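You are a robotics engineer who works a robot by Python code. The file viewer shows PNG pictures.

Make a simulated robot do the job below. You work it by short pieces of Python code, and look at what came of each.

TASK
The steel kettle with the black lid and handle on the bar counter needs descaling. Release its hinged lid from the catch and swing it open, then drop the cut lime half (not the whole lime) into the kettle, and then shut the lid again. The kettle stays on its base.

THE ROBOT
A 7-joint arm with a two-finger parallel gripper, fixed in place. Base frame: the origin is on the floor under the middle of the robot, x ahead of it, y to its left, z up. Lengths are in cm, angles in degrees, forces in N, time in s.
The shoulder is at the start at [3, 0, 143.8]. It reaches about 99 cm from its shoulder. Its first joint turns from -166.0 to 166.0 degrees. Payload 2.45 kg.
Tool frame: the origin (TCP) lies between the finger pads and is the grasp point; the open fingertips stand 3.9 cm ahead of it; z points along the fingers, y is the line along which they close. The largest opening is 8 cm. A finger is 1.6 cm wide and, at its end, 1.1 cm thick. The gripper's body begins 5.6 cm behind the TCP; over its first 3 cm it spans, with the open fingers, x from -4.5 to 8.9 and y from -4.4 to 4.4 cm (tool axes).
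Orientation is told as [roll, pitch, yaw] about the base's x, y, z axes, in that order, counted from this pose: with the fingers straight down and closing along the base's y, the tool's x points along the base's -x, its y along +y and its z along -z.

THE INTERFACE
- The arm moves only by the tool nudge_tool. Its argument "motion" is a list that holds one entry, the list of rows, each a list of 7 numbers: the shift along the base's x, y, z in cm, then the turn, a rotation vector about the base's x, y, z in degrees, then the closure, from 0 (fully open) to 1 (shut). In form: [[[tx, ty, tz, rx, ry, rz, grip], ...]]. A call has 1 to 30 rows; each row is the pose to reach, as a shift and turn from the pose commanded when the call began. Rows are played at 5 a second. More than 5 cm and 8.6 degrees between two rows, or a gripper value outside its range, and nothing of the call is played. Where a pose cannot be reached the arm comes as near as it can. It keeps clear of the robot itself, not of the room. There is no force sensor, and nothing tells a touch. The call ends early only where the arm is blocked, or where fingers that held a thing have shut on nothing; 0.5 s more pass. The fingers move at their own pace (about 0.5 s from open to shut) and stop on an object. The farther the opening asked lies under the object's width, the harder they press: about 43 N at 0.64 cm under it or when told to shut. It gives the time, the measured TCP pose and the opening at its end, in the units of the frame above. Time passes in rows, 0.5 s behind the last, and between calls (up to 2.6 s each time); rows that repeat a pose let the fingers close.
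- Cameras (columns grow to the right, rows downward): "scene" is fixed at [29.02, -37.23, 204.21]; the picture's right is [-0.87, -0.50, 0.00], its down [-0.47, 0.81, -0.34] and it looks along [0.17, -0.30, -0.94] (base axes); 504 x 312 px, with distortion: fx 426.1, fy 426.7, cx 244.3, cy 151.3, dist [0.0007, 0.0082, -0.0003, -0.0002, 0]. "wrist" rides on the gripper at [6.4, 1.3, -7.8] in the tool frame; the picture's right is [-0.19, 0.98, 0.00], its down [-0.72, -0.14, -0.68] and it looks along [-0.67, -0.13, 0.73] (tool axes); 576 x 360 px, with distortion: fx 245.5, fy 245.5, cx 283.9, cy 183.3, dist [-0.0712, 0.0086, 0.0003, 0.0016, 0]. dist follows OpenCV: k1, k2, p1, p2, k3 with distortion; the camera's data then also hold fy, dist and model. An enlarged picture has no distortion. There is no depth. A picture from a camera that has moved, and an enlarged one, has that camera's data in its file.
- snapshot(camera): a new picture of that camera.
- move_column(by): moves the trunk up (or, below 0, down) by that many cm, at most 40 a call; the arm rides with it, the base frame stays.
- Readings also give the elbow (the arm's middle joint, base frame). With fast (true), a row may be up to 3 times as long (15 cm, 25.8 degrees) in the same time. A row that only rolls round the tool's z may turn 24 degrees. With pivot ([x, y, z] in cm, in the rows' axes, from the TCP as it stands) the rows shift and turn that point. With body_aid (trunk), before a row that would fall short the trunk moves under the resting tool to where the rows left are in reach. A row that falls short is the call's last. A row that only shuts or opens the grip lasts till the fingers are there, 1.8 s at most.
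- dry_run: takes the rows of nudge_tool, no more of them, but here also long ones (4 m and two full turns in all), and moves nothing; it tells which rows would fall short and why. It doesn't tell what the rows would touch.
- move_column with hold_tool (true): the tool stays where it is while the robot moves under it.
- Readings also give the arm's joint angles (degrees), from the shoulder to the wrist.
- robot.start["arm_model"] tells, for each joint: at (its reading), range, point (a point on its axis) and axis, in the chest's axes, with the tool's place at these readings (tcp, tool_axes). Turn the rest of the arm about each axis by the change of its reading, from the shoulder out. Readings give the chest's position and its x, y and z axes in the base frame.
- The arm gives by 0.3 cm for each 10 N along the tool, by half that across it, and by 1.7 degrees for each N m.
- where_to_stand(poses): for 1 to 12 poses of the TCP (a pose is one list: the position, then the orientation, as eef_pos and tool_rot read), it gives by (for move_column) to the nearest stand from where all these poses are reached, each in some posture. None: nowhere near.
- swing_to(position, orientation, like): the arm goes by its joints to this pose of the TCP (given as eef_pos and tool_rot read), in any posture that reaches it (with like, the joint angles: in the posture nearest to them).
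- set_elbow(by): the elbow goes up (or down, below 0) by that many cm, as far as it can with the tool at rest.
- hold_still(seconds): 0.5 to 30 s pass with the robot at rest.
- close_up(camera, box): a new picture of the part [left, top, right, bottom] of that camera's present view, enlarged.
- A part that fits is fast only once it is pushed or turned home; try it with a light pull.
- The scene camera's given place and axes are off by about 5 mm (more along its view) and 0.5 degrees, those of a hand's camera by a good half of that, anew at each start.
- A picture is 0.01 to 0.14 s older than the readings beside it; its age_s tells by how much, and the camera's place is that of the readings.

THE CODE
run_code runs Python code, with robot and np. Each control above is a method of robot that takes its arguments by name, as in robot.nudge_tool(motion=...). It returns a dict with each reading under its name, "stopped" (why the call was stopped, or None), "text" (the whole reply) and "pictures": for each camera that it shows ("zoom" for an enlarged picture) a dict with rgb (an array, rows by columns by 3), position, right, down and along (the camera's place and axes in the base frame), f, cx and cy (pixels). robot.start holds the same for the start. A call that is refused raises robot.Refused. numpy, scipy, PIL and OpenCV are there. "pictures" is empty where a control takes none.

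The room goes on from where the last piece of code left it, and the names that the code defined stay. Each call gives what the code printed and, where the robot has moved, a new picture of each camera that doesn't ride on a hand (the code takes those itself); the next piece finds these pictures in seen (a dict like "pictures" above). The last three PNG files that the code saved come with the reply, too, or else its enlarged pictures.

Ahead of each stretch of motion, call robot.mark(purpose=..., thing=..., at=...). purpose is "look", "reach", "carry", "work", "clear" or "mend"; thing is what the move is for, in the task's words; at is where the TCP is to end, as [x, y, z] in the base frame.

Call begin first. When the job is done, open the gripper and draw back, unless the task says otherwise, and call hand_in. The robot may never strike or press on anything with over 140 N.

Request:
begin()

```text
The code runs in /workdir/runs/start0.
time_s: 0.0
eef_pos: [25.23, -37.43, 146.43]
tool_rot: [0.0, -0.1, 0.0]
width: 8.01
joint angles: [54.5, 8.2, -5.1, 113.8, 0.9, 58.0, -60.0]
elbow: [8.26, -8.03, 183.26]
trunk travel left (down, up): [-46.6, 7.4]
chest position: [-0.03, -0.05, 143.62]
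chest axes: [[1.0, 0.0002, -0.0002], [-0.0002, 1.0, 0.0001], [0.0002, -0.0001, 1.0]]
at 0 s; pictures: scene
```

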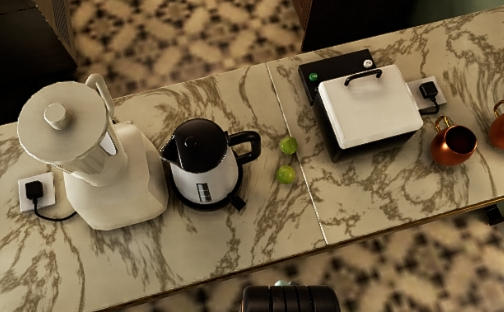

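```python
from PIL import Image
import json
print({k:(v if k not in('pictures',) else list(v)) for k,v in robot.start.items()})
def save(p,name,s=1):
    im=Image.fromarray(np.asarray(p['rgb']).astype('uint8'))
    if s!=1: im=im.resize((im.width*s,im.height*s),Image.LANCZOS)
    im.save(name)
r=robot.close_up(camera='scene',box=[150,100,310,230]); z1=r['pictures']['zoom']; print({k:v for k,v in z1.items() if k!='rgb'}, z1['rgb'].shape); save(z1,'z1.png')
r=robot.snapshot(camera='wrist'); w0=r['pictures']['wrist']; save(w0,'w0.png',2);print({k:v for k,v in w0.items() if k!='rgb'})
s0=robot.start['pictures']['scene']; save(s0,'s0.png',3);print({k:v for k,v in s0.items() if k!='rgb'})
```

```text
{'stopped': None, 'text': 'time_s: 0.0\neef_pos: [25.23, -37.43, 146.43]\ntool_rot: [0.0, -0.1, 0.0]\nwidth: 8.01\njoint angles: [54.5, 8.2, -5.1, 113.8, 0.9, 58.0, -60.0]\nelbow: [8.26, -8.03, 183.26]\ntrunk travel left (down, up): [-46.6, 7.4]\nchest position: [-0.03, -0.05, 143.62]\nchest axes: [[1.0, 0.0002, -0.0002], [-0.0002, 1.0, 0.0001], [0.0002, -0.0001, 1.0]]', 'time_s': 0.0, 'eef_pos': [25.23, -37.43, 146.43], 'tool_rot': [0.0, -0.1, 0.0], 'width': 8.01, 'joint angles': [54.5, 8.2, -5.1, 113.8, 0.9, 58.0, -60.0], 'elbow': [8.26, -8.03, 183.26], 'trunk travel left (down, up)': [-46.6, 7.4], 'chest position': [-0.03, -0.05, 143.62], 'chest axes': [[1.0, 0.0002, -0.0002], [-0.0002, 1.0, 0.0001], [0.0002, -0.0001, 1.0]], 'pictures': ['scene', 'wrist'], 'arm_model': {'at': [54.51, 8.16, -5.11, 113.84, 0.86, 58.03, -60.03], 'range': [[-164.0, 164.0], [-84.0, 118.0], [-147.0, 147.0], [2.0, 147.0], [-164.0, 164.0], [-115.0, 115.0], [-172.0, 172.0]], 'point': [[2.97, 0.01, -17.28], [2.97, 0.01, 0.03], [3.97, -1.39, 12.07], [8.28, -8.05, 39.62], [14.45, -18.64, 36.63], [25.25, -37.35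, 23.16], [25.25, -37.35, 16.16]], 'axis': [[0.0002, -0.0001, -1.0], [0.8142, 0.5806, 0.0001], [0.0822, -0.1154, 0.9899], [0.8621, 0.5066, -0.0125], [0.4241, -0.7349, -0.5292], [0.8662, 0.4997, 0.0003], [0.0003, -0.0001, -1.0]], 'slides': [False, False, False, False, False, False, False], 'tcp': [25.26, -37.35, 2.8], 'tool_axes': [[-1.0, -0.0001, -0.0003], [-0.0001, 1.0, -0.0001], [0.0003, -0.0001, -1.0]]}}
{'position': array([ 29.02, -37.23, 204.21]), 'right': array([-0.867 , -0.4983,  0.    ]), 'down': array([-0.4679,  0.8141, -0.3441]), 'along': array([ 0.1715, -0.2983, -0.9389]), 'f': 1026.4, 'cx': 286.3, 'cy': 123.2, 'age_s': 0.02} (313, 504, 3)
{'position': array([ 18.88, -36.19, 154.36]), 'right': array([0.1927, 0.9812, 0.0016]), 'down': array([ 0.7182, -0.1422,  0.6811]), 'along': array([ 0.6686, -0.1301, -0.7322]), 'f': 245.5, 'cx': 283.9, 'cy': 183.3, 'fy': 245.5, 'dist': array([-0.0712,  0.0086,  0.0003,  0.0016,  0.    ]), 'model': 'radial', 'age_s': 0.026}
{'position': array([ 29.02, -37.23, 204.21]), 'right': array([-0.867 , -0.4983,  0.    ]), 'down': array([-0.4679,  0.8141, -0.3441]), 'along': array([ 0.1715, -0.2983, -0.9389]), 'f': 426.1, 'cx': 244.3, 'cy': 151.3, 'fy': 426.7, 'dist': array([ 0.0007,  0.0082, -0.0003, -0.0002,  0.    ]), 'model': 'radial', 'age_s': 0.02}
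at 0 s; pictures: z1.png, w0.png, s0.png
```

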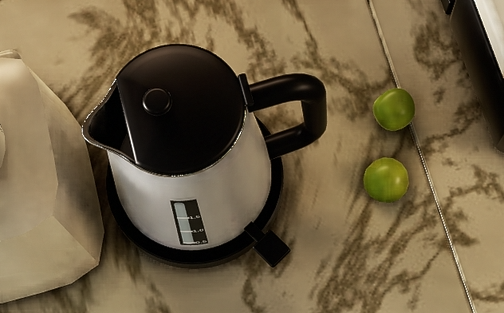

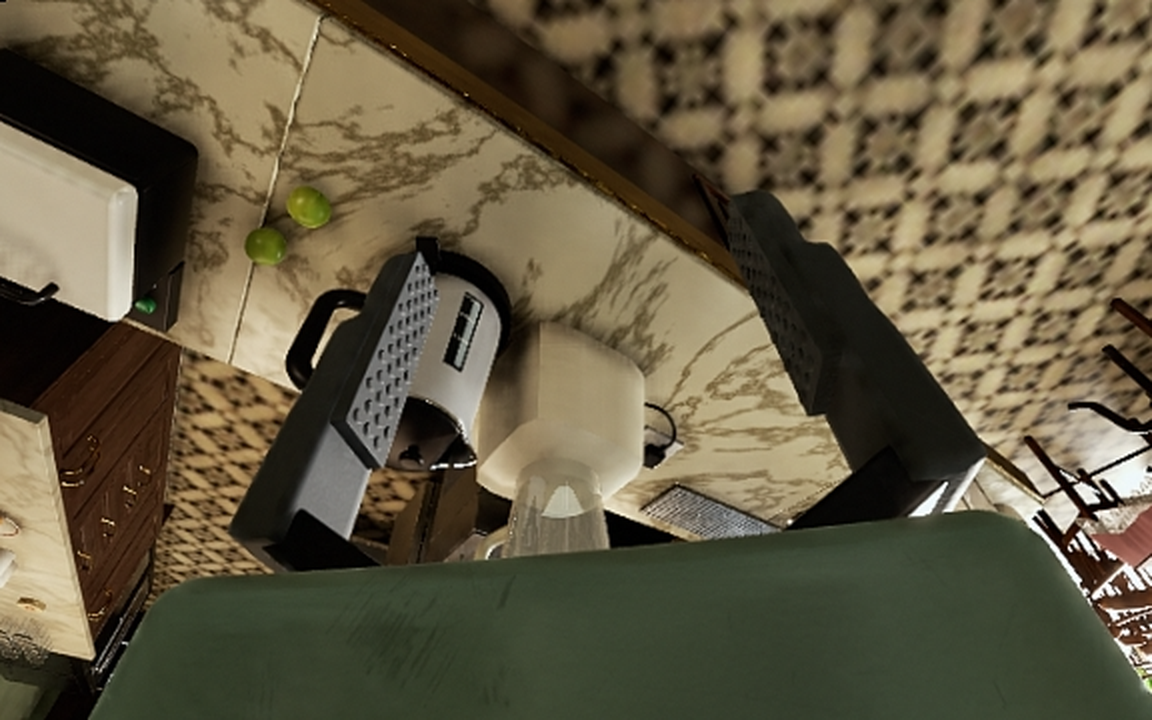

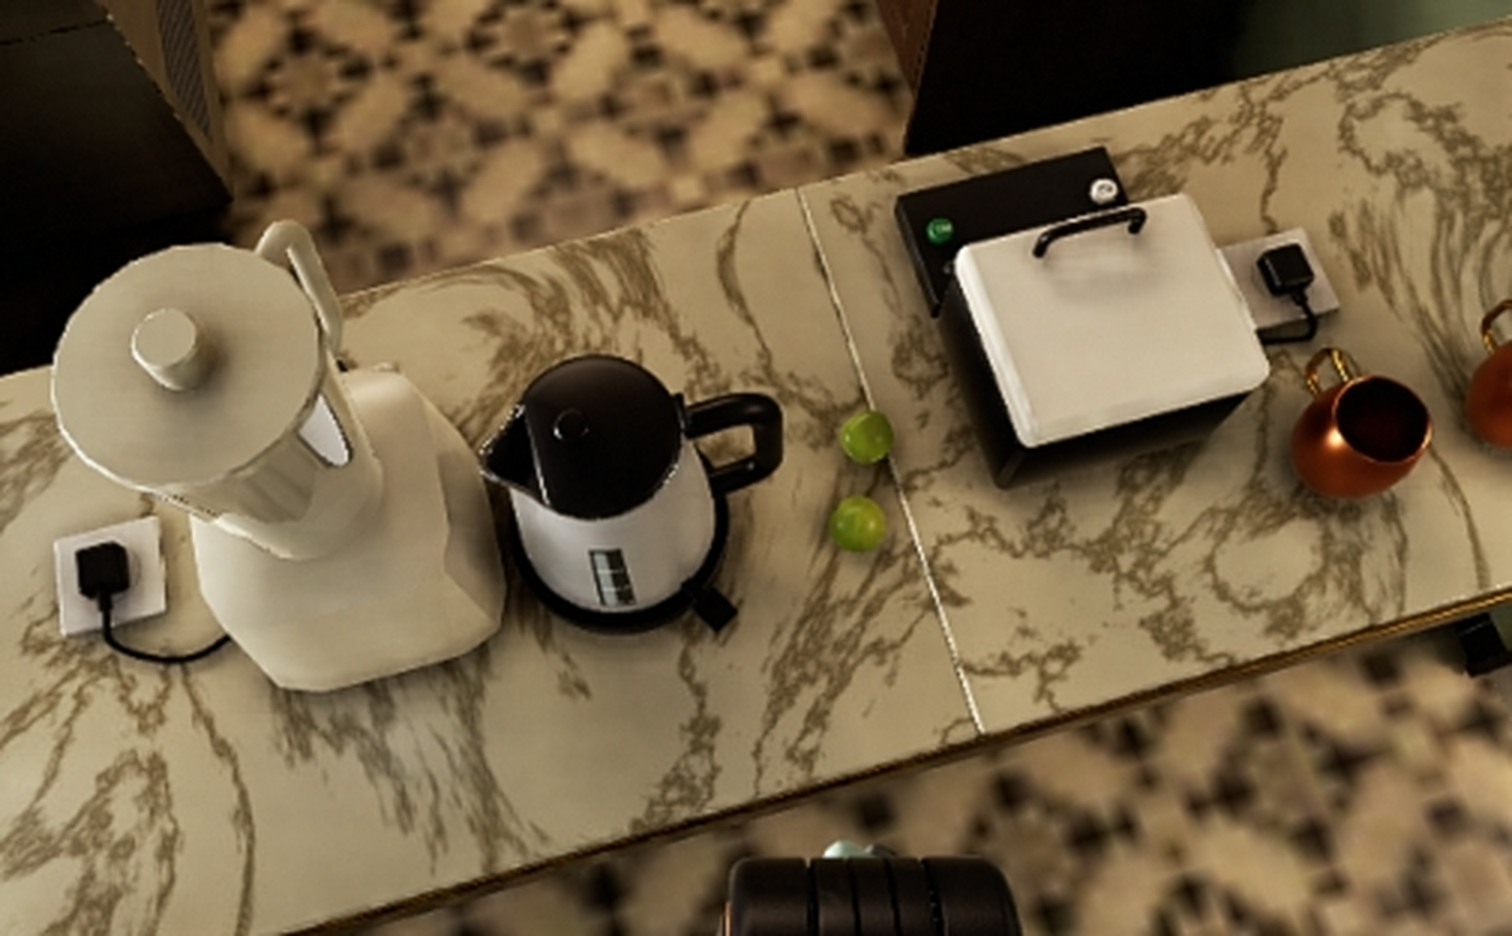

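```python
def zoom(cam,box,name,s=2):
    r=robot.close_up(camera=cam,box=box); z=r['pictures']['zoom']; save(z,name,s); return z
zk=zoom('scene',[155,110,245,180],'a.png')
zl=zoom('scene',[255,130,325,190],'b.png')
zwl=zoom('wrist',[100,80,190,140],'c.png')
for z in (zk,zl,zwl): print(z['rgb'].shape,z['f'],z['cx'],z['cy'])
```

```text
(313, 504, 3) 1906.6 450.0 184.4
(313, 504, 3) 2223.4 13.4 110.7
(358, 576, 3) 1343.6 1082.6 598.9
at 0 s; pictures: a.png, b.png, c.png
```

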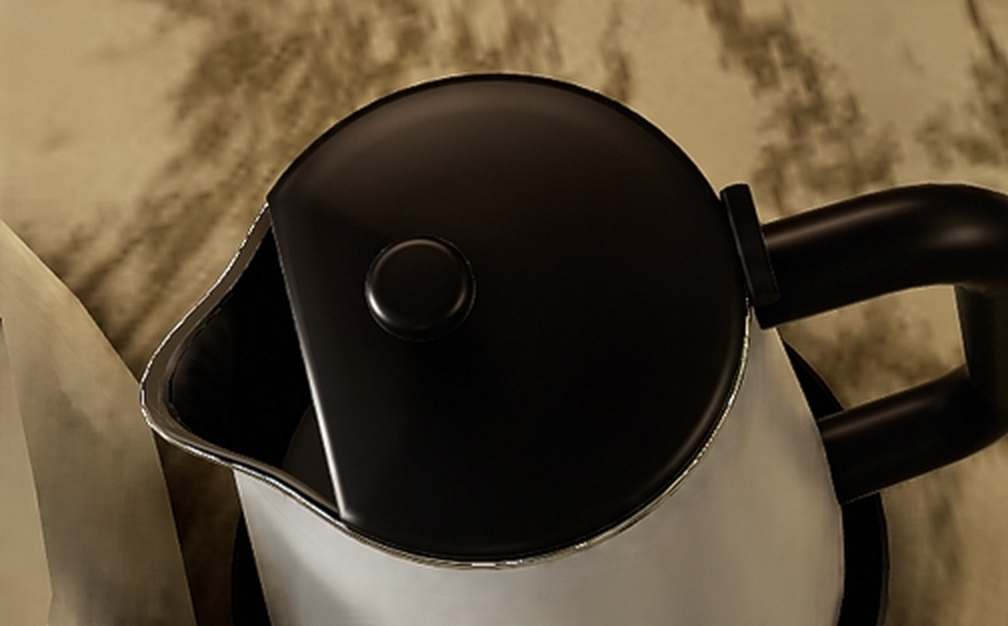

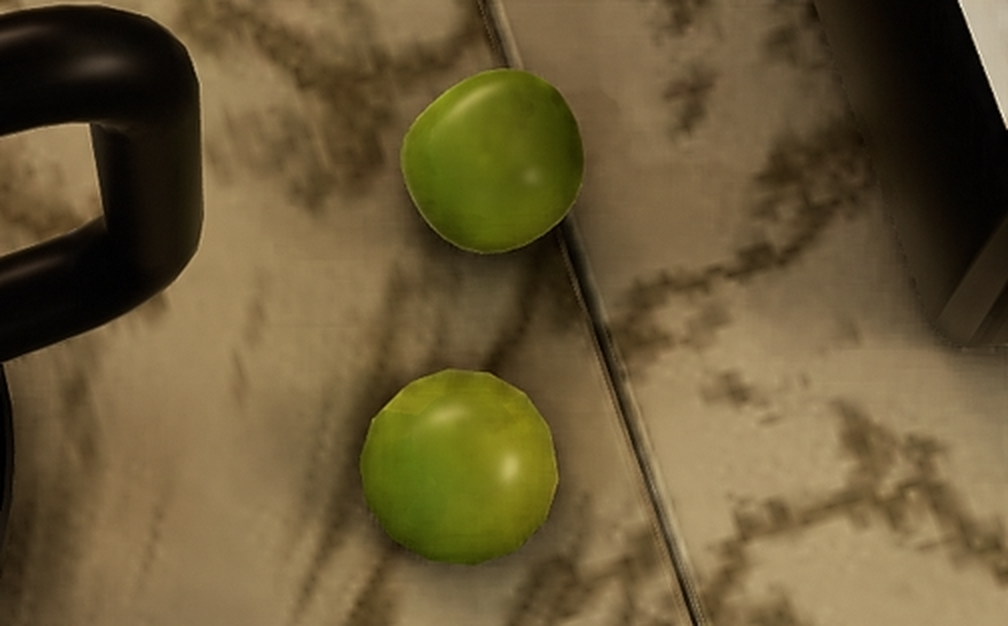

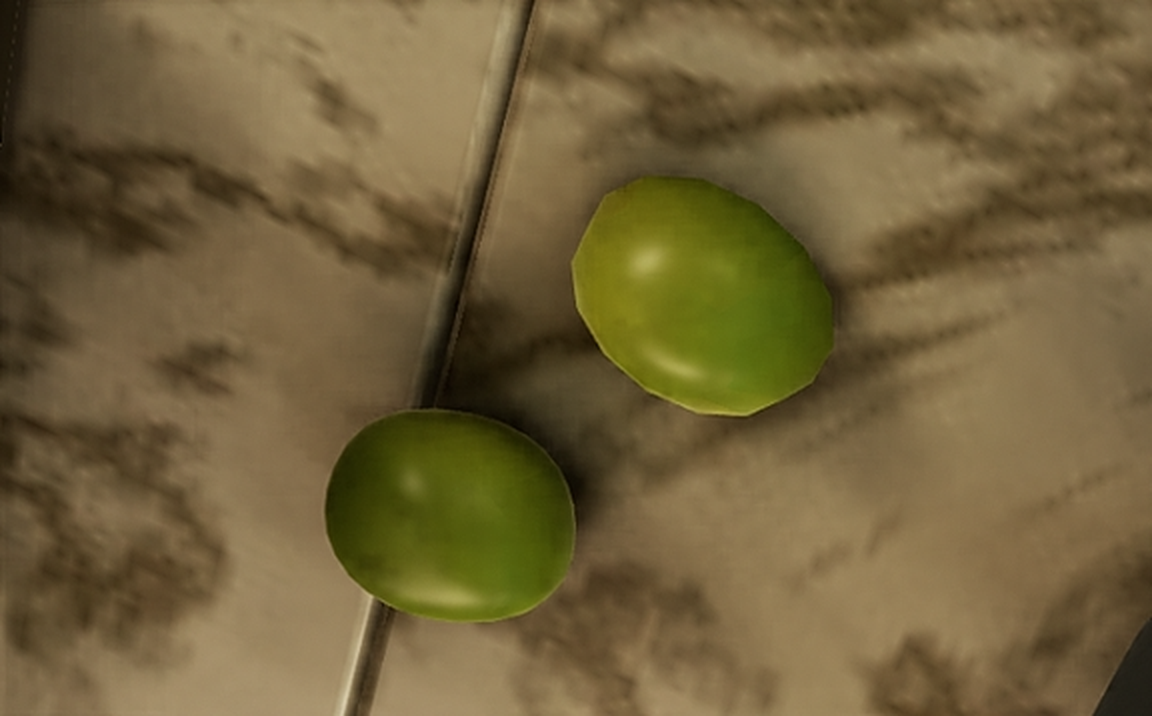

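```python
import cv2
from scipy.spatial.transform import Rotation as Rot
def ray(p,u,v,s=1):
    u=(u+.5)/s-.5; v=(v+.5)/s-.5
    if 'dist' in p:
        K=np.array([[p['f'],0,p['cx']],[0,p.get('fy',p['f']),p['cy']],[0,0,1]])
        x,y=cv2.undistortPoints(np.array([[[u,v]]],float),K,np.array(p['dist'],float))[0,0]
    else: x=(u-p['cx'])/p['f']; y=(v-p['cy'])/p['f']
    d=np.array(p['along'])+x*np.array(p['right'])+y*np.array(p['down'])
    return np.array(p['position'],float),d/np.linalg.norm(d)
def proj(p,X,s=1):
    X=np.atleast_2d(X)-np.array(p['position'])
    c=np.stack([X@p['right'],X@p['down'],X@p['along']],1)
    K=np.array([[p['f'],0,p['cx']],[0,p.get('fy',p['f']),p['cy']],[0,0,1]])
    uv=cv2.projectPoints(c,np.zeros(3),np.zeros(3),K,np.array(p.get('dist',np.zeros(5)),float))[0][:,0]
    return (uv+.5)*s-.5
def tri(*rays):
    A=np.zeros((3,3));b=np.zeros(3)
    for o,d in rays:
        M=np.eye(3)-np.outer(d,d);A+=M;b+=M@o
    X=np.linalg.solve(A,b)
    return X,[round(float(np.linalg.norm(np.cross(X-o,d))),2) for o,d in rays]
def onz(r,z):
    o,d=r; return o+d*(z-o[2])/d[2]
np.set_printoptions(precision=2,suppress=True)
print('far lime',tri(ray(zl,493,161,2),ray(zwl,450,515,2)))
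print('near lime',tri(ray(zl,459,466,2),ray(zwl,703,296,2)))
zwk=zoom('wrist',[170,170,260,250],'a.png')
zwk2=zoom('wrist',[130,100,290,250],'b.png')
zws=zoom('wrist',[100,0,230,90],'c.png')
```

```text
far lime (array([ 38.42, -75.43, 105.19]), [0.21, 0.21])
near lime (array([ 35.65, -68.71, 103.88]), [0.23, 0.23])
at 0 s; pictures: a.png, b.png, c.png
```

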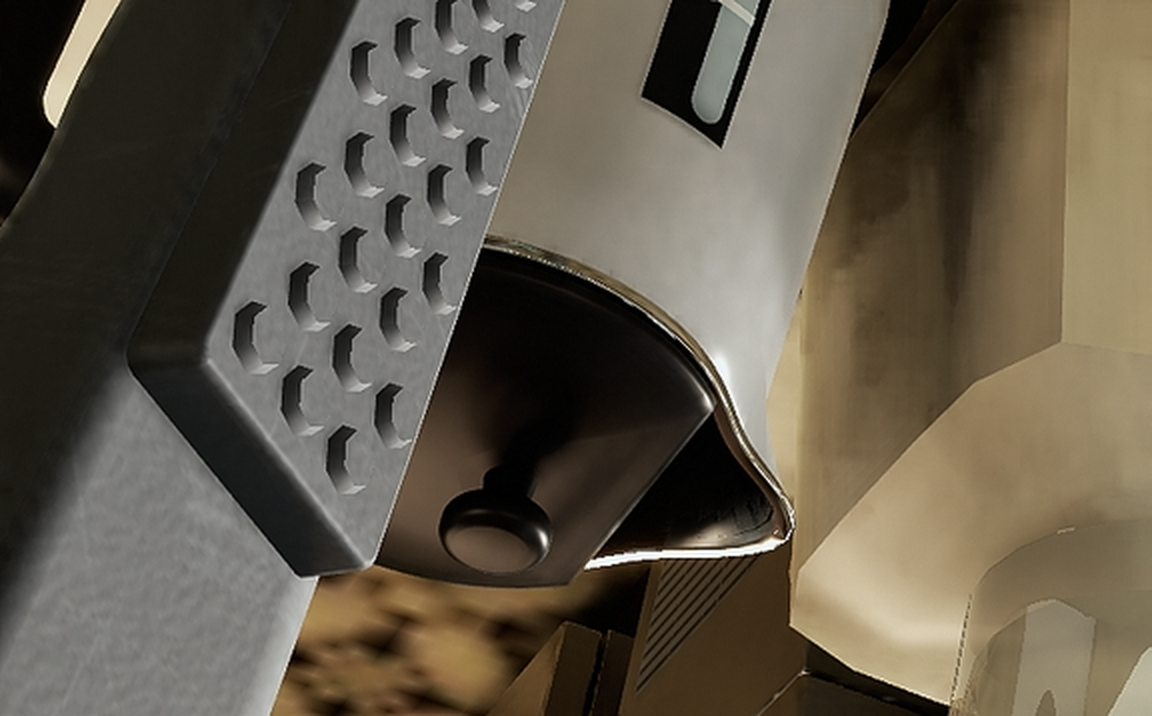

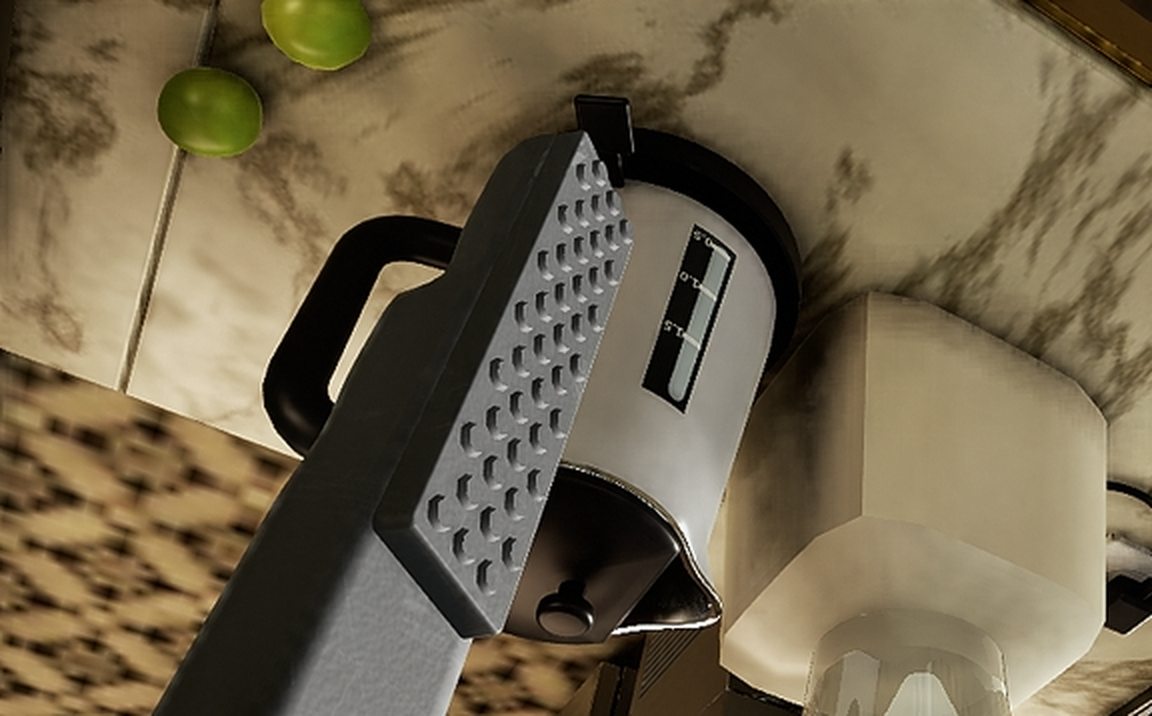

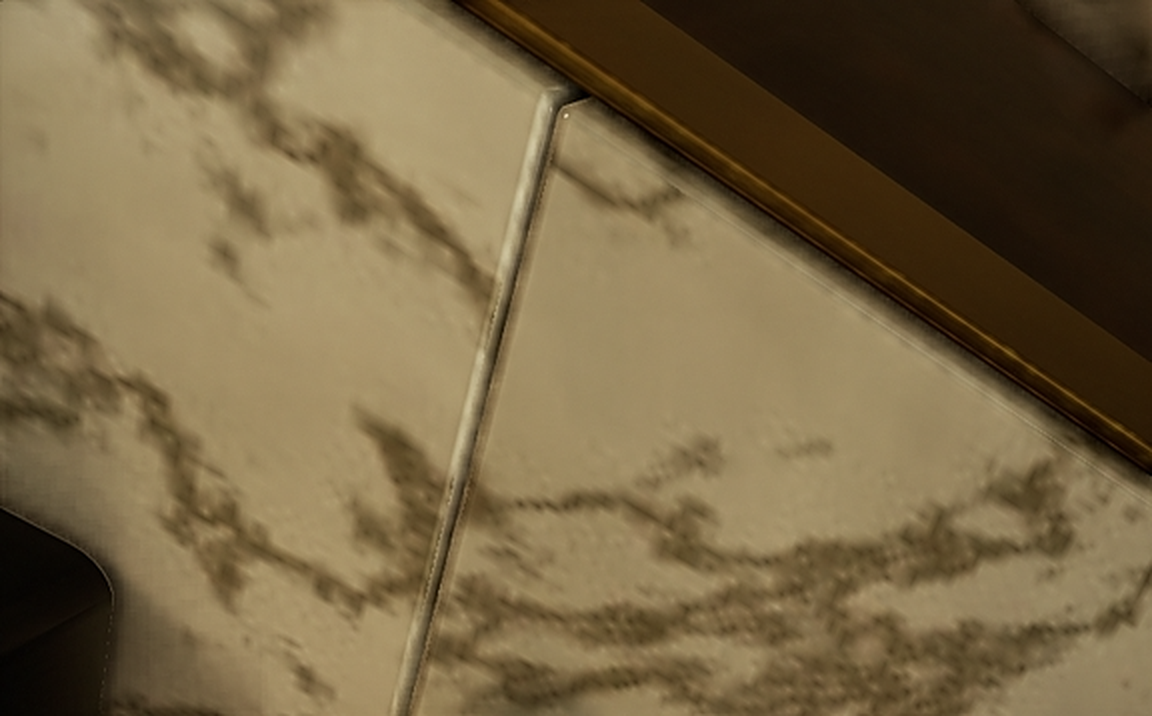

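```python
print('knob top',tri(ray(zk,420,279,2),ray(zwk,491,543,2)))
print('lid corner near',tri(ray(zk,343,520,2),ray(zwk,714,404,2)))
print('lid corner far',tri(ray(zk,270,205,2),ray(zwk,572,581,2)))
print('spout',tri(ray(zk,141,400,2),ray(zwk,790,535,2)))
zs=zoom('scene',[280,190,370,260],'a.png')
zs2=zoom('scene',[230,40,320,110],'b.png')
print('seam near',tri(ray(s0,983,733,3),ray(zws,558,105,2)))
print('seam far',tri(ray(s0,798,188,3),ray(zwk2,123,391,2)))
zb=zoom('scene',[0,50,200,250],'c.png')
```

```text
knob top (array([ 53.37, -58.36, 126.7 ]), [0.1, 0.1])
lid corner near (array([ 52.49, -53.37, 124.39]), [0.06, 0.06])
lid corner far (array([ 57.95, -58.84, 124.47]), [0.05, 0.05])
spout (array([ 58.12, -53.61, 123.77]), [0.06, 0.06])
seam near (array([ 19.56, -58.72, 103.45]), [0.45, 0.45])
seam far (array([ 55.7 , -94.92, 102.4 ]), [0.27, 0.27])
at 0 s; pictures: a.png, b.png, c.png
```

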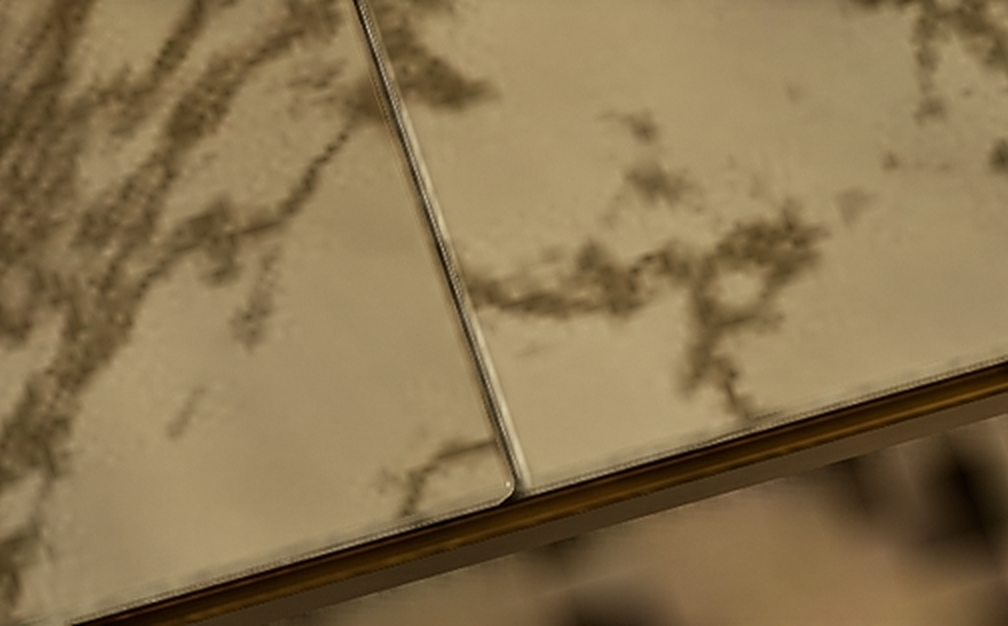

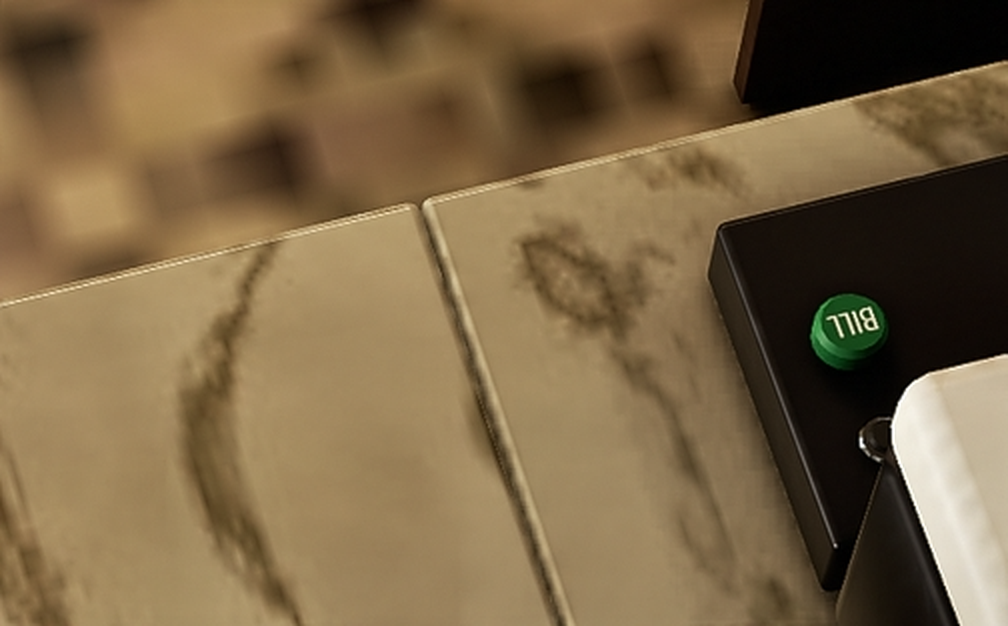

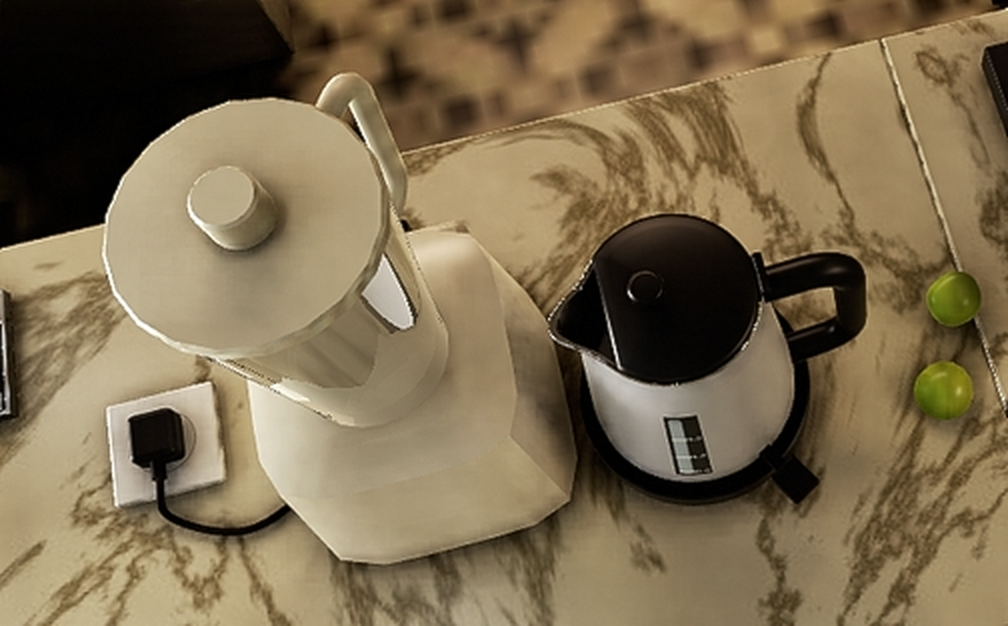

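```python
print('seam near',tri(ray(zs,508,485,2),ray(zws,566,115,2)))
print('mark',tri(ray(zs,245,328,2),ray(zws,705,455,2)))
print('seam far',tri(ray(zs2,419,206,2),ray(zwk2,123,391,2)))
zr=zoom('scene',[285,35,445,175],'a.png')
zwr=zoom('wrist',[0,15,130,180],'b.png')
zwb=zoom('wrist',[220,150,350,290],'c.png')
```

```text
seam near (array([ 19.86, -58.43, 103.81]), [0.34, 0.34])
mark (array([ 27.53, -58.6 , 104.14]), [0.21, 0.21])
seam far (array([ 55.53, -94.57, 102.67]), [0.22, 0.22])
at 0 s; pictures: a.png, b.png, c.png
```

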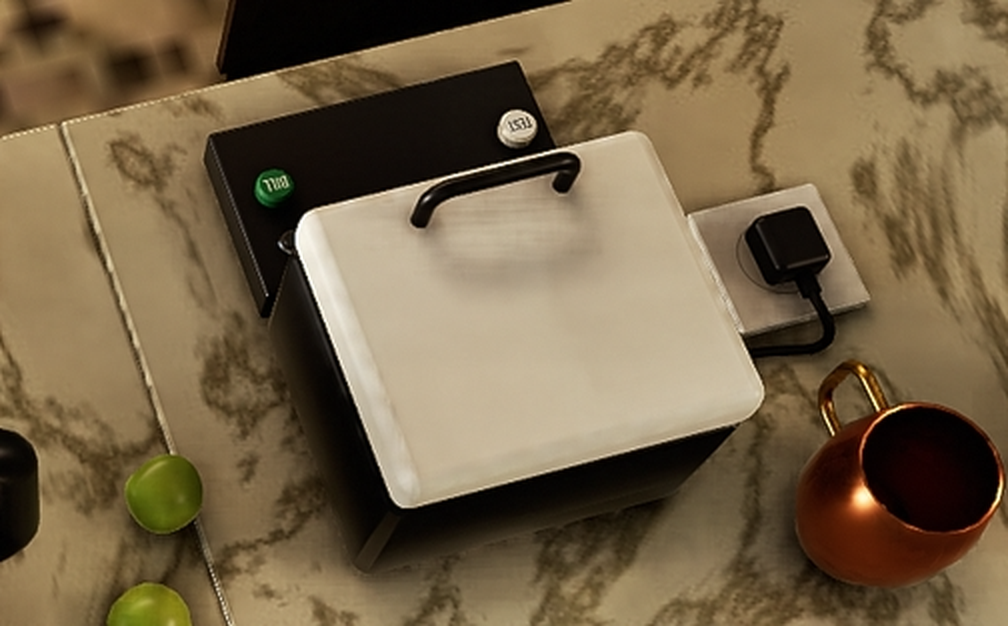

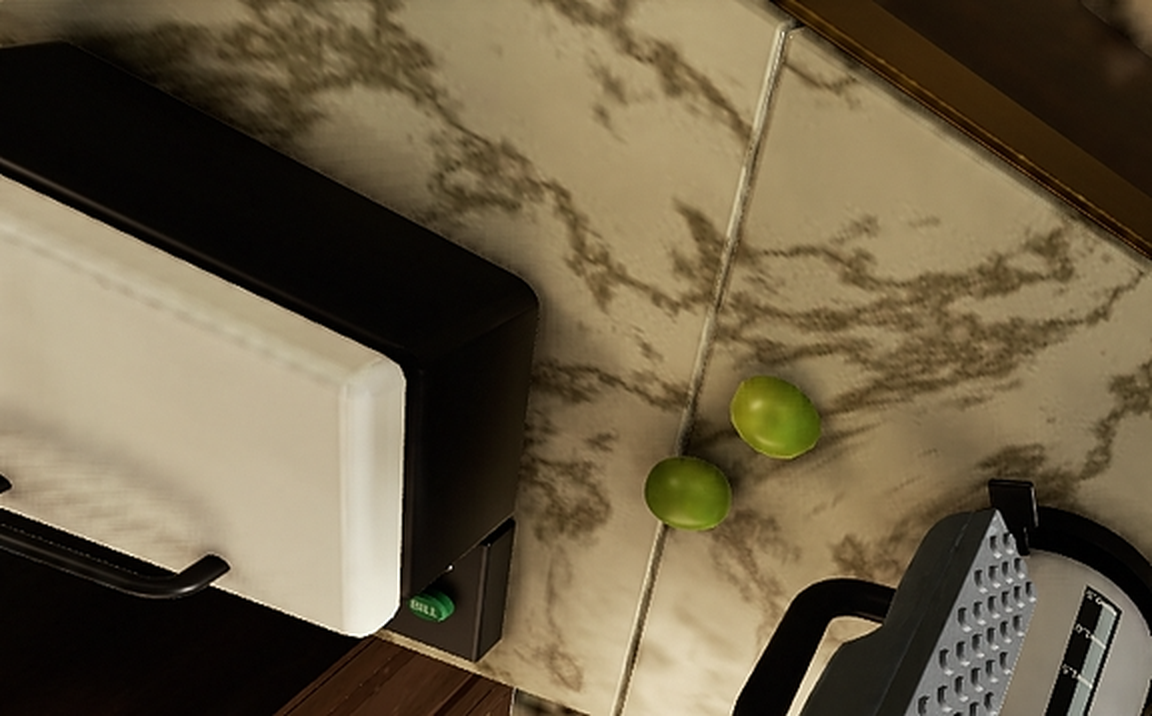

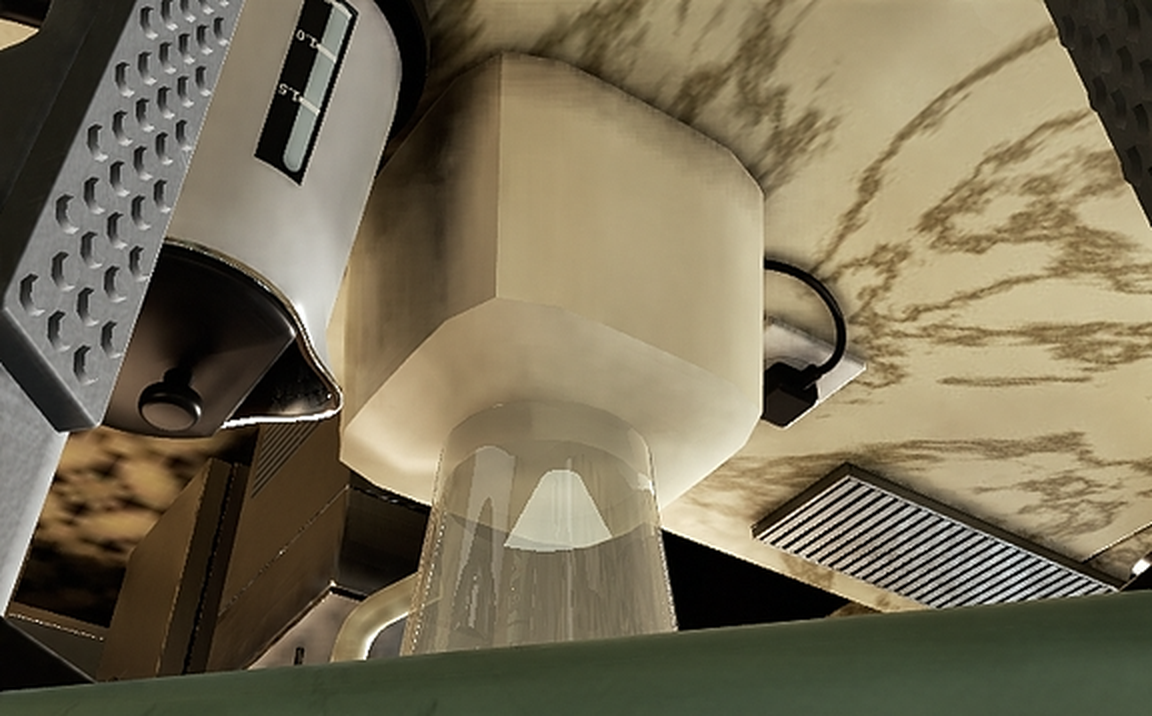

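```python
U=np.array([1,1,0])/2**.5; V=np.array([1,-1,0])/2**.5; Z=np.array([0,0,1.])
def uvz(X): X=np.array(X); return np.array([X@U,X@V,X[2]])
def W(u,v,z): return u*U+v*V+z*Z
def show(n,t): 
    X=t[0] if isinstance(t,tuple) else t
    print(n,X,'uvz',uvz(X),t[1] if isinstance(t,tuple) else '')
show('printer top corner',tri(ray(zr,405,497,2),ray(zwr,375,370,2)))
show('printer far corner',tri(ray(zr,305,218,2),ray(zwr,365,630,2)))
show('printer handle foot',tri(ray(zr,420,220,2),ray(zwr,220,565,2)))
show('printer foot',tri(ray(zr,362,570,2),ray(zwr,533,290,2)))
show('bill',tri(ray(zr,275,184,2),ray(zwr,424,609,2)))
show('knob',tri(ray(zk,420,279,2),ray(zwk,491,543,2)))
show('corner1',np.array([52.49,-53.37,124.39]));show('corner2',np.array([57.95,-58.84,124.47]))
for n,(a,b) in dict(h1=(735,188),h2=(766,300),lidtop=(497,75),lidbot=(490,560),lidback=(738,250)).items(): show(n,onz(ray(zk,a,b,2),124.5))
show('handle out',onz(ray(z1,325,92),121))
show('half',np.array([35.65,-68.71,103.88]));show('whole',np.array([38.42,-75.43,105.19]))
show('blender corner',tri(ray(zb,511,436,2),ray(zwb,497,298,2)))
show('blender foot',tri(ray(zb,571,497,2),ray(zwb,502,55,2)))
show('blender foot2',tri(ray(zb,340,560,2),ray(zwb,763,190,2)))
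for z in (135,140,145,150): 
    show('bl lid c %d'%z,onz(ray(zb,245,225,2),z)); show('   edge',onz(ray(zb,387,190,2),z))
R0=np.diag([-1.,1,-1])
def Rof(rpy): return Rot.from_euler('xyz',rpy,degrees=True).as_matrix()@R0
def rpyof(R): return Rot.from_matrix(R@R0.T).as_euler('xyz',degrees=True)
def Rv(ax,deg): return Rot.from_rotvec(np.array(ax)*np.radians(deg)).as_matrix()
print(Rv(V,90)@U)
```

```text
printer top corner [ 26.92 -77.97 114.06] uvz [-36.1   74.17 114.06] [0.17, 0.17]
printer far corner [ 38.35 -89.27 114.87] uvz [-36.    90.24 114.87] [0.2, 0.2]
printer handle foot [ 33.07 -91.55 115.86] uvz [-41.35  88.12 115.86] [0.31, 0.31]
printer foot [ 26.99 -77.59 103.33] uvz [-35.78  73.95 103.33] [0.32, 0.32]
bill [ 41.68 -95.1  106.82] uvz [-37.77  96.72 106.82] [0.2, 0.2]
knob [ 53.37 -58.36 126.7 ] uvz [ -3.53  79.   126.7 ] [0.1, 0.1]
corner1 [ 52.49 -53.37 124.39] uvz [ -0.62  74.85 124.39] 
corner2 [ 57.95 -58.84 124.47] uvz [ -0.63  82.58 124.47] 
h1 [ 49.01 -64.48 124.5 ] uvz [-10.94  80.25 124.5 ] 
h2 [ 47.02 -62.49 124.5 ] uvz [-10.94  77.43 124.5 ] 
lidtop [ 55.17 -64.17 124.5 ] uvz [ -6.36  84.39 124.5 ] 
lidbot [ 49.15 -54.23 124.5 ] uvz [ -3.6  73.1 124.5] 
lidback [ 48.18 -63.21 124.5 ] uvz [-10.63  78.77 124.5 ] 
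handle out [ 42.74 -67.87 121.  ] uvz [-17.77  78.21 121.  ] 
half [ 35.65 -68.71 103.88] uvz [-23.38  73.79 103.88] 
whole [ 38.42 -75.43 105.19] uvz [-26.17  80.5  105.19] 
blender corner [ 57.65 -47.03 119.31] uvz [  7.51  74.02 119.31] [0.04, 0.04]
blender foot [ 56.02 -47.05 104.4 ] uvz [  6.35  72.88 104.4 ] [0.06, 0.06]
blender foot2 [ 68.46 -34.66 104.08] uvz [ 23.89  72.92 104.08] [0.16, 0.16]
bl lid c 135 [ 72.41 -47.95 135.  ] uvz [ 17.3   85.11 135.  ] 
   edge [ 66.73 -53.74 135.  ] uvz [  9.19  85.18 135.  ] 
bl lid c 140 [ 69.28 -47.17 140.  ] uvz [ 15.63  82.34 140.  ] 
   edge [ 64.01 -52.54 140.  ] uvz [  8.11  82.41 140.  ] 
bl lid c 145 [ 66.14 -46.4  145.  ] uvz [ 13.96  79.58 145.  ] 
   edge [ 61.28 -51.35 145.  ] uvz [  7.02  79.65 145.  ] 
bl lid c 150 [ 63.01 -45.62 150.  ] uvz [ 12.29  76.81 150.  ] 
   edge [ 58.56 -50.16 150.  ] uvz [  5.94  76.88 150.  ] 
[0. 0. 1.]
at 0 s; pictures: none, as the robot has not moved
```

```python
from scipy.spatial.transform import Slerp
cmd={'p':np.array([25.23,-37.43,146.43]),'R':Rof([0,0,0]),'g':0.0}
def rows_of(poses):
    return [[*map(float,p-cmd['p']),*map(float,Rot.from_matrix(R@cmd['R'].T).as_rotvec(degrees=True)),float(g)] for p,R,g in poses]
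def play(poses,**k):
    global last
    r=robot.nudge_tool(motion=[rows_of(poses)],**k); last=r
    print(r['text']); 
    if r['stopped']: print('STOPPED',r['stopped'])
    cmd.update(p=np.array(poses[-1][0]),R=poses[-1][1],g=poses[-1][2])
    print('cmd',cmd['p'],rpyof(cmd['R']),'meas uvz',uvz(r['eef_pos']),'cmd uvz',uvz(cmd['p']))
    return r
def dry(poses): print(robot.dry_run(motion=[rows_of(poses)])['text'])
Rg=Rv(V,-8)@Rof([0,0,45])
H=W(-10.95,78.9,124.5); Kn=W(-3.53,78.9,126.2)
Pg=Kn-3.2*Rg[:,2]
poses=[(Pg-6*Rg[:,2],Rg,.4),(Pg,Rg,.4)]+[(H+Rv(V,a)@(Pg-H),Rv(V,a)@Rg,.7) for a in range(10,111,10)]
dry(poses)
```

```text
would fall short: row 5, 6, 7, 8, 9, 10, 11, 12, 13 (row 5: the arm is stretched; short by 0.5 cm and 3.0 degrees; no clear posture reaches the last pose from here; with body_aid the robot looks for a place from which the rows are in reach)
at 0 s; pictures: scene
```

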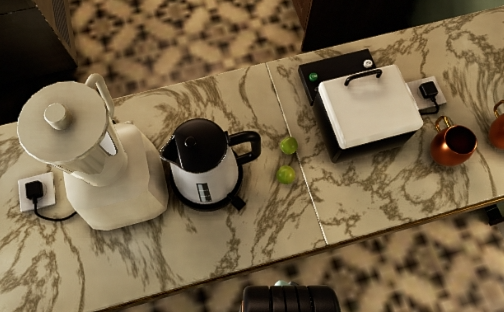

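```python
am=robot.start['arm_model']
def fk(q,chest=np.array([-0.03,-0.05,143.62])):
    R=np.eye(3);t=np.zeros(3);pts=[];axs=[]
    for i in range(7):
        a=np.array(am['axis'][i]);a=a/np.linalg.norm(a);p=np.array(am['point'][i])
        pts.append(R@p+t+chest);axs.append(R@a)
        Ri=Rv(a,q[i]-am['at'][i]); t=t+R@(p-Ri@p); R=R@Ri
    return R@np.array(am['tcp'])+t+chest,R@np.array(am['tool_axes']).T,np.array(pts),np.array(axs)
def ik(q,p,R,chest):
    q=np.array(q,float)
    for it in range(200):
        P,Rr,pts,axs=fk(q,chest)
        e=np.r_[(p-P)/30,Rot.from_matrix(R@Rr.T).as_rotvec()]
        if np.linalg.norm(e)<1e-4:break
        e*=min(1,.05/np.linalg.norm(e))
        J=np.vstack([np.cross(axs,P-pts).T/30,axs.T])
        q+=np.degrees(J.T@np.linalg.solve(J@J.T+1e-4*np.eye(6),e))
    return q
for beta,dz in ((30,0),(35,0),(45,0),(35,-15)):
    Rg=Rv(U,-beta)@Rof([0,0,-45]); 
    Pg=Kn-3.3*Rg[:,2]
    poses=[(Pg-6*Rg[:,2],Rg,.4),(Pg,Rg,.4)]+[(H+Rv(V,a)@(Pg-H),Rv(V,a)@Rg,.7) for a in range(10,111,10)]
    print(beta,dz,uvz(Rg[:,2]),uvz(Rg[:,0]))
    q=am['at']
    for i,(p,R,g) in enumerate(poses):
        q=ik(q,p,R,np.array([0,0,143.62+dz])); 
        if i in(0,1,2,3,4,6,8,10,12):print(np.round(q))
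    if dz==0: dry(poses)
```

```text
30 0 [-0.    0.5  -0.87] [ 0.   -0.87 -0.5 ]
[ 44.  42.  -9.  85.  20.  24. -21.]
[ 45.  50.  -8.  79.  21.  23. -21.]
[ 55.  49.   2.  78.  26.  27. -27.]
[ 63.  51.  10.  76.  31.  32. -32.]
[ 70.  53.  17.  73.  36.  37. -35.]
[ 79.  60.  25.  66.  45.  50. -37.]
[ 84.  70.  31.  57.  51.  63. -35.]
[ 87.  81.  36.  46.  57.  75. -29.]
[ 85.  93.  42.  33.  64.  85. -20.]
every row is in reach
35 0 [-0.    0.57 -0.82] [ 0.   -0.82 -0.57]
[ 46.  40.  -6.  91.  25.  15. -27.]
[ 47.  49.  -5.  83.  25.  14. -27.]
[ 58.  48.   7.  82.  29.  18. -32.]
[ 67.  50.  16.  80.  34.  23. -36.]
[ 74.  52.  23.  78.  38.  29. -39.]
[ 83.  60.  31.  72.  46.  42. -41.]
[ 88.  69.  36.  64.  51.  55. -39.]
[ 91.  79.  41.  55.  57.  66. -33.]
[ 90.  90.  46.  45.  63.  76. -26.]
every row is in reach
45 0 [ 0.    0.71 -0.71] [ 0.   -0.71 -0.71]
[ 61.  40.  14. 100.  36.  -5. -46.]
[ 58.  48.  12.  91.  37.  -4. -47.]
[ 69.  49.  24.  90.  35.   0. -46.]
[ 78.  52.  33.  89.  35.   5. -47.]
[ 85.  56.  41.  87.  37.  10. -47.]
[ 94.  64.  49.  82.  41.  22. -47.]
[ 98.  72.  54.  76.  46.  35. -44.]
[100.  82.  57.  69.  51.  46. -39.]
[100.  91.  60.  62.  56.  56. -32.]
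every row is in reach
35 -15 [-0.    0.57 -0.82] [ 0.   -0.82 -0.57]
[ 44.  31. -10.  82.  15.  33. -16.]
[ 45.  38.  -9.  78.  16.  30. -17.]
[ 53.  38.  -1.  76.  24.  34. -22.]
[ 60.  39.   6.  74.  32.  39. -26.]
[ 67.  41.  11.  72.  39.  44. -28.]
[ 76.  47.  19.  67.  51.  54. -30.]
[ 83.  54.  25.  62.  60.  63. -29.]
[ 87.  63.  31.  59.  69.  71. -26.]
[ 90.  72.  37.  56.  77.  76. -22.]
at 0 s; pictures: scene
```

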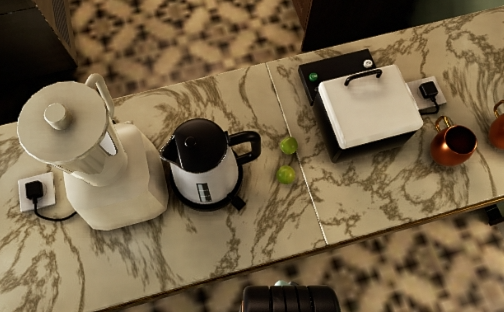

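```python
def ease(t): return t*t*(3-2*t)
def line(p1,R1,g1,n,start=None,e=ease):
    p0,Ra,g0=start if start else (cmd['p'],cmd['R'],cmd['g'])
    sl=Slerp([0,1],Rot.from_matrix([Ra,R1]))
    return [(p0+(p1-p0)*s,sl(s).as_matrix(),g0+(g1-g0)*s) for s in (e((i+1)/n) for i in range(n))]
Rg=Rv(U,-33)@Rof([0,0,-45])
Ppre=Kn-9.0*Rg[:,2]
robot.mark(purpose='reach',thing='kettle lid',at=[float(x) for x in Ppre])
r=play(line(Ppre,Rg,.4,13))
w1=robot.snapshot(camera='wrist')['pictures']['wrist']; save(w1,'a.png',2)
```

```text
time_s: 3.4
eef_pos: [49.9, -54.78, 133.76]
tool_rot: [-0.2, -33.2, -44.8]
width: 4.79
joint angles: [45.2, 41.3, -7.4, 88.4, 23.1, 18.6, -24.4]
elbow: [23.8, -21.43, 171.71]
joints allow a turn about the tool's z of: [230.0, -210.0]
trunk travel left (down, up): [-46.6, 7.4]
chest position: [-0.03, -0.07, 143.62]
chest axes: [[1.0, 0.0002, -0.0002], [-0.0002, 1.0, 0.0002], [0.0002, -0.0002, 1.0]]
cmd [ 49.83 -54.82 133.75] [  0. -33. -45.] meas uvz [ -3.45  74.02 133.76] cmd uvz [ -3.53  74.   133.75]
at 3 s; pictures: scene, a.png
```

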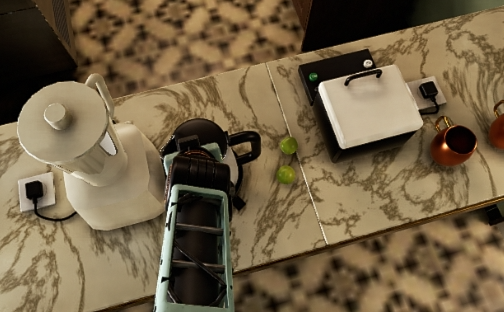

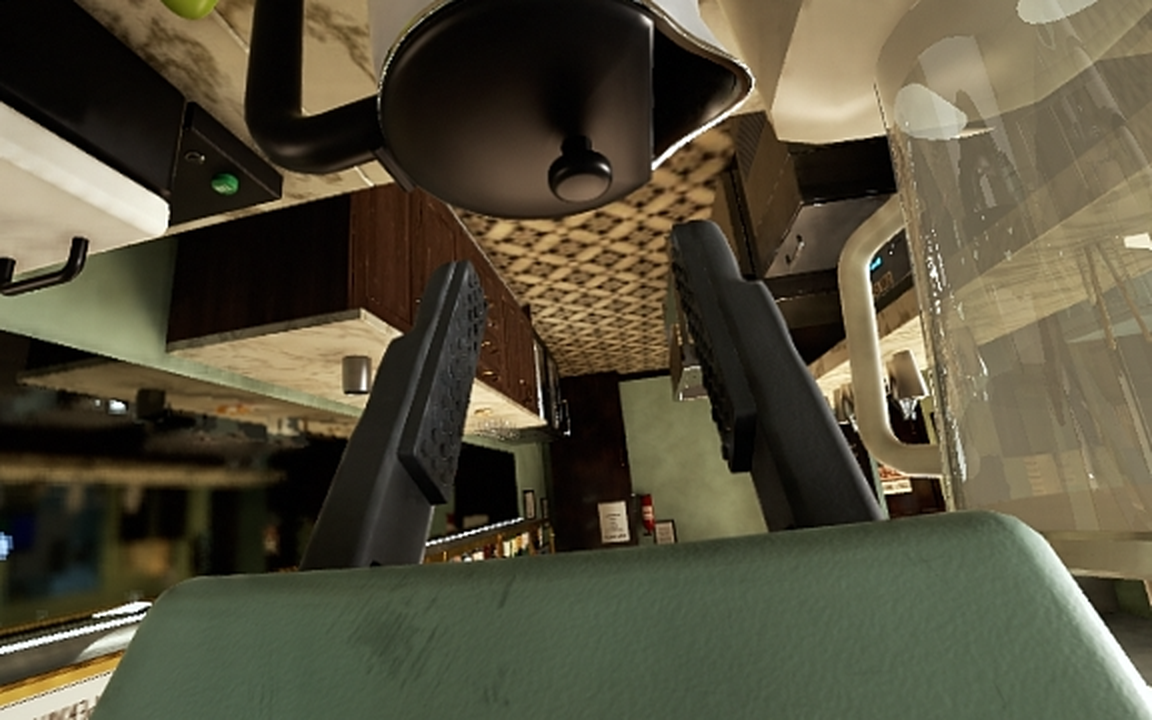

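```python
w1k=zoom('wrist',[240,45,345,110],'a.png')
w1h=zoom('wrist',[140,40,240,110],'b.png')
w1f=zoom('wrist',[180,95,400,260],'c.png')
def bright(p,name,s=2,g=.5):
    a=(np.asarray(p['rgb'])/255.)**g*255
    save({'rgb':a},name,s)
bright(w1k,'a.png');bright(w1h,'b.png');bright(w1f,'c.png',g=.6)
```

```text
at 3 s; pictures: a.png, b.png, c.png
```

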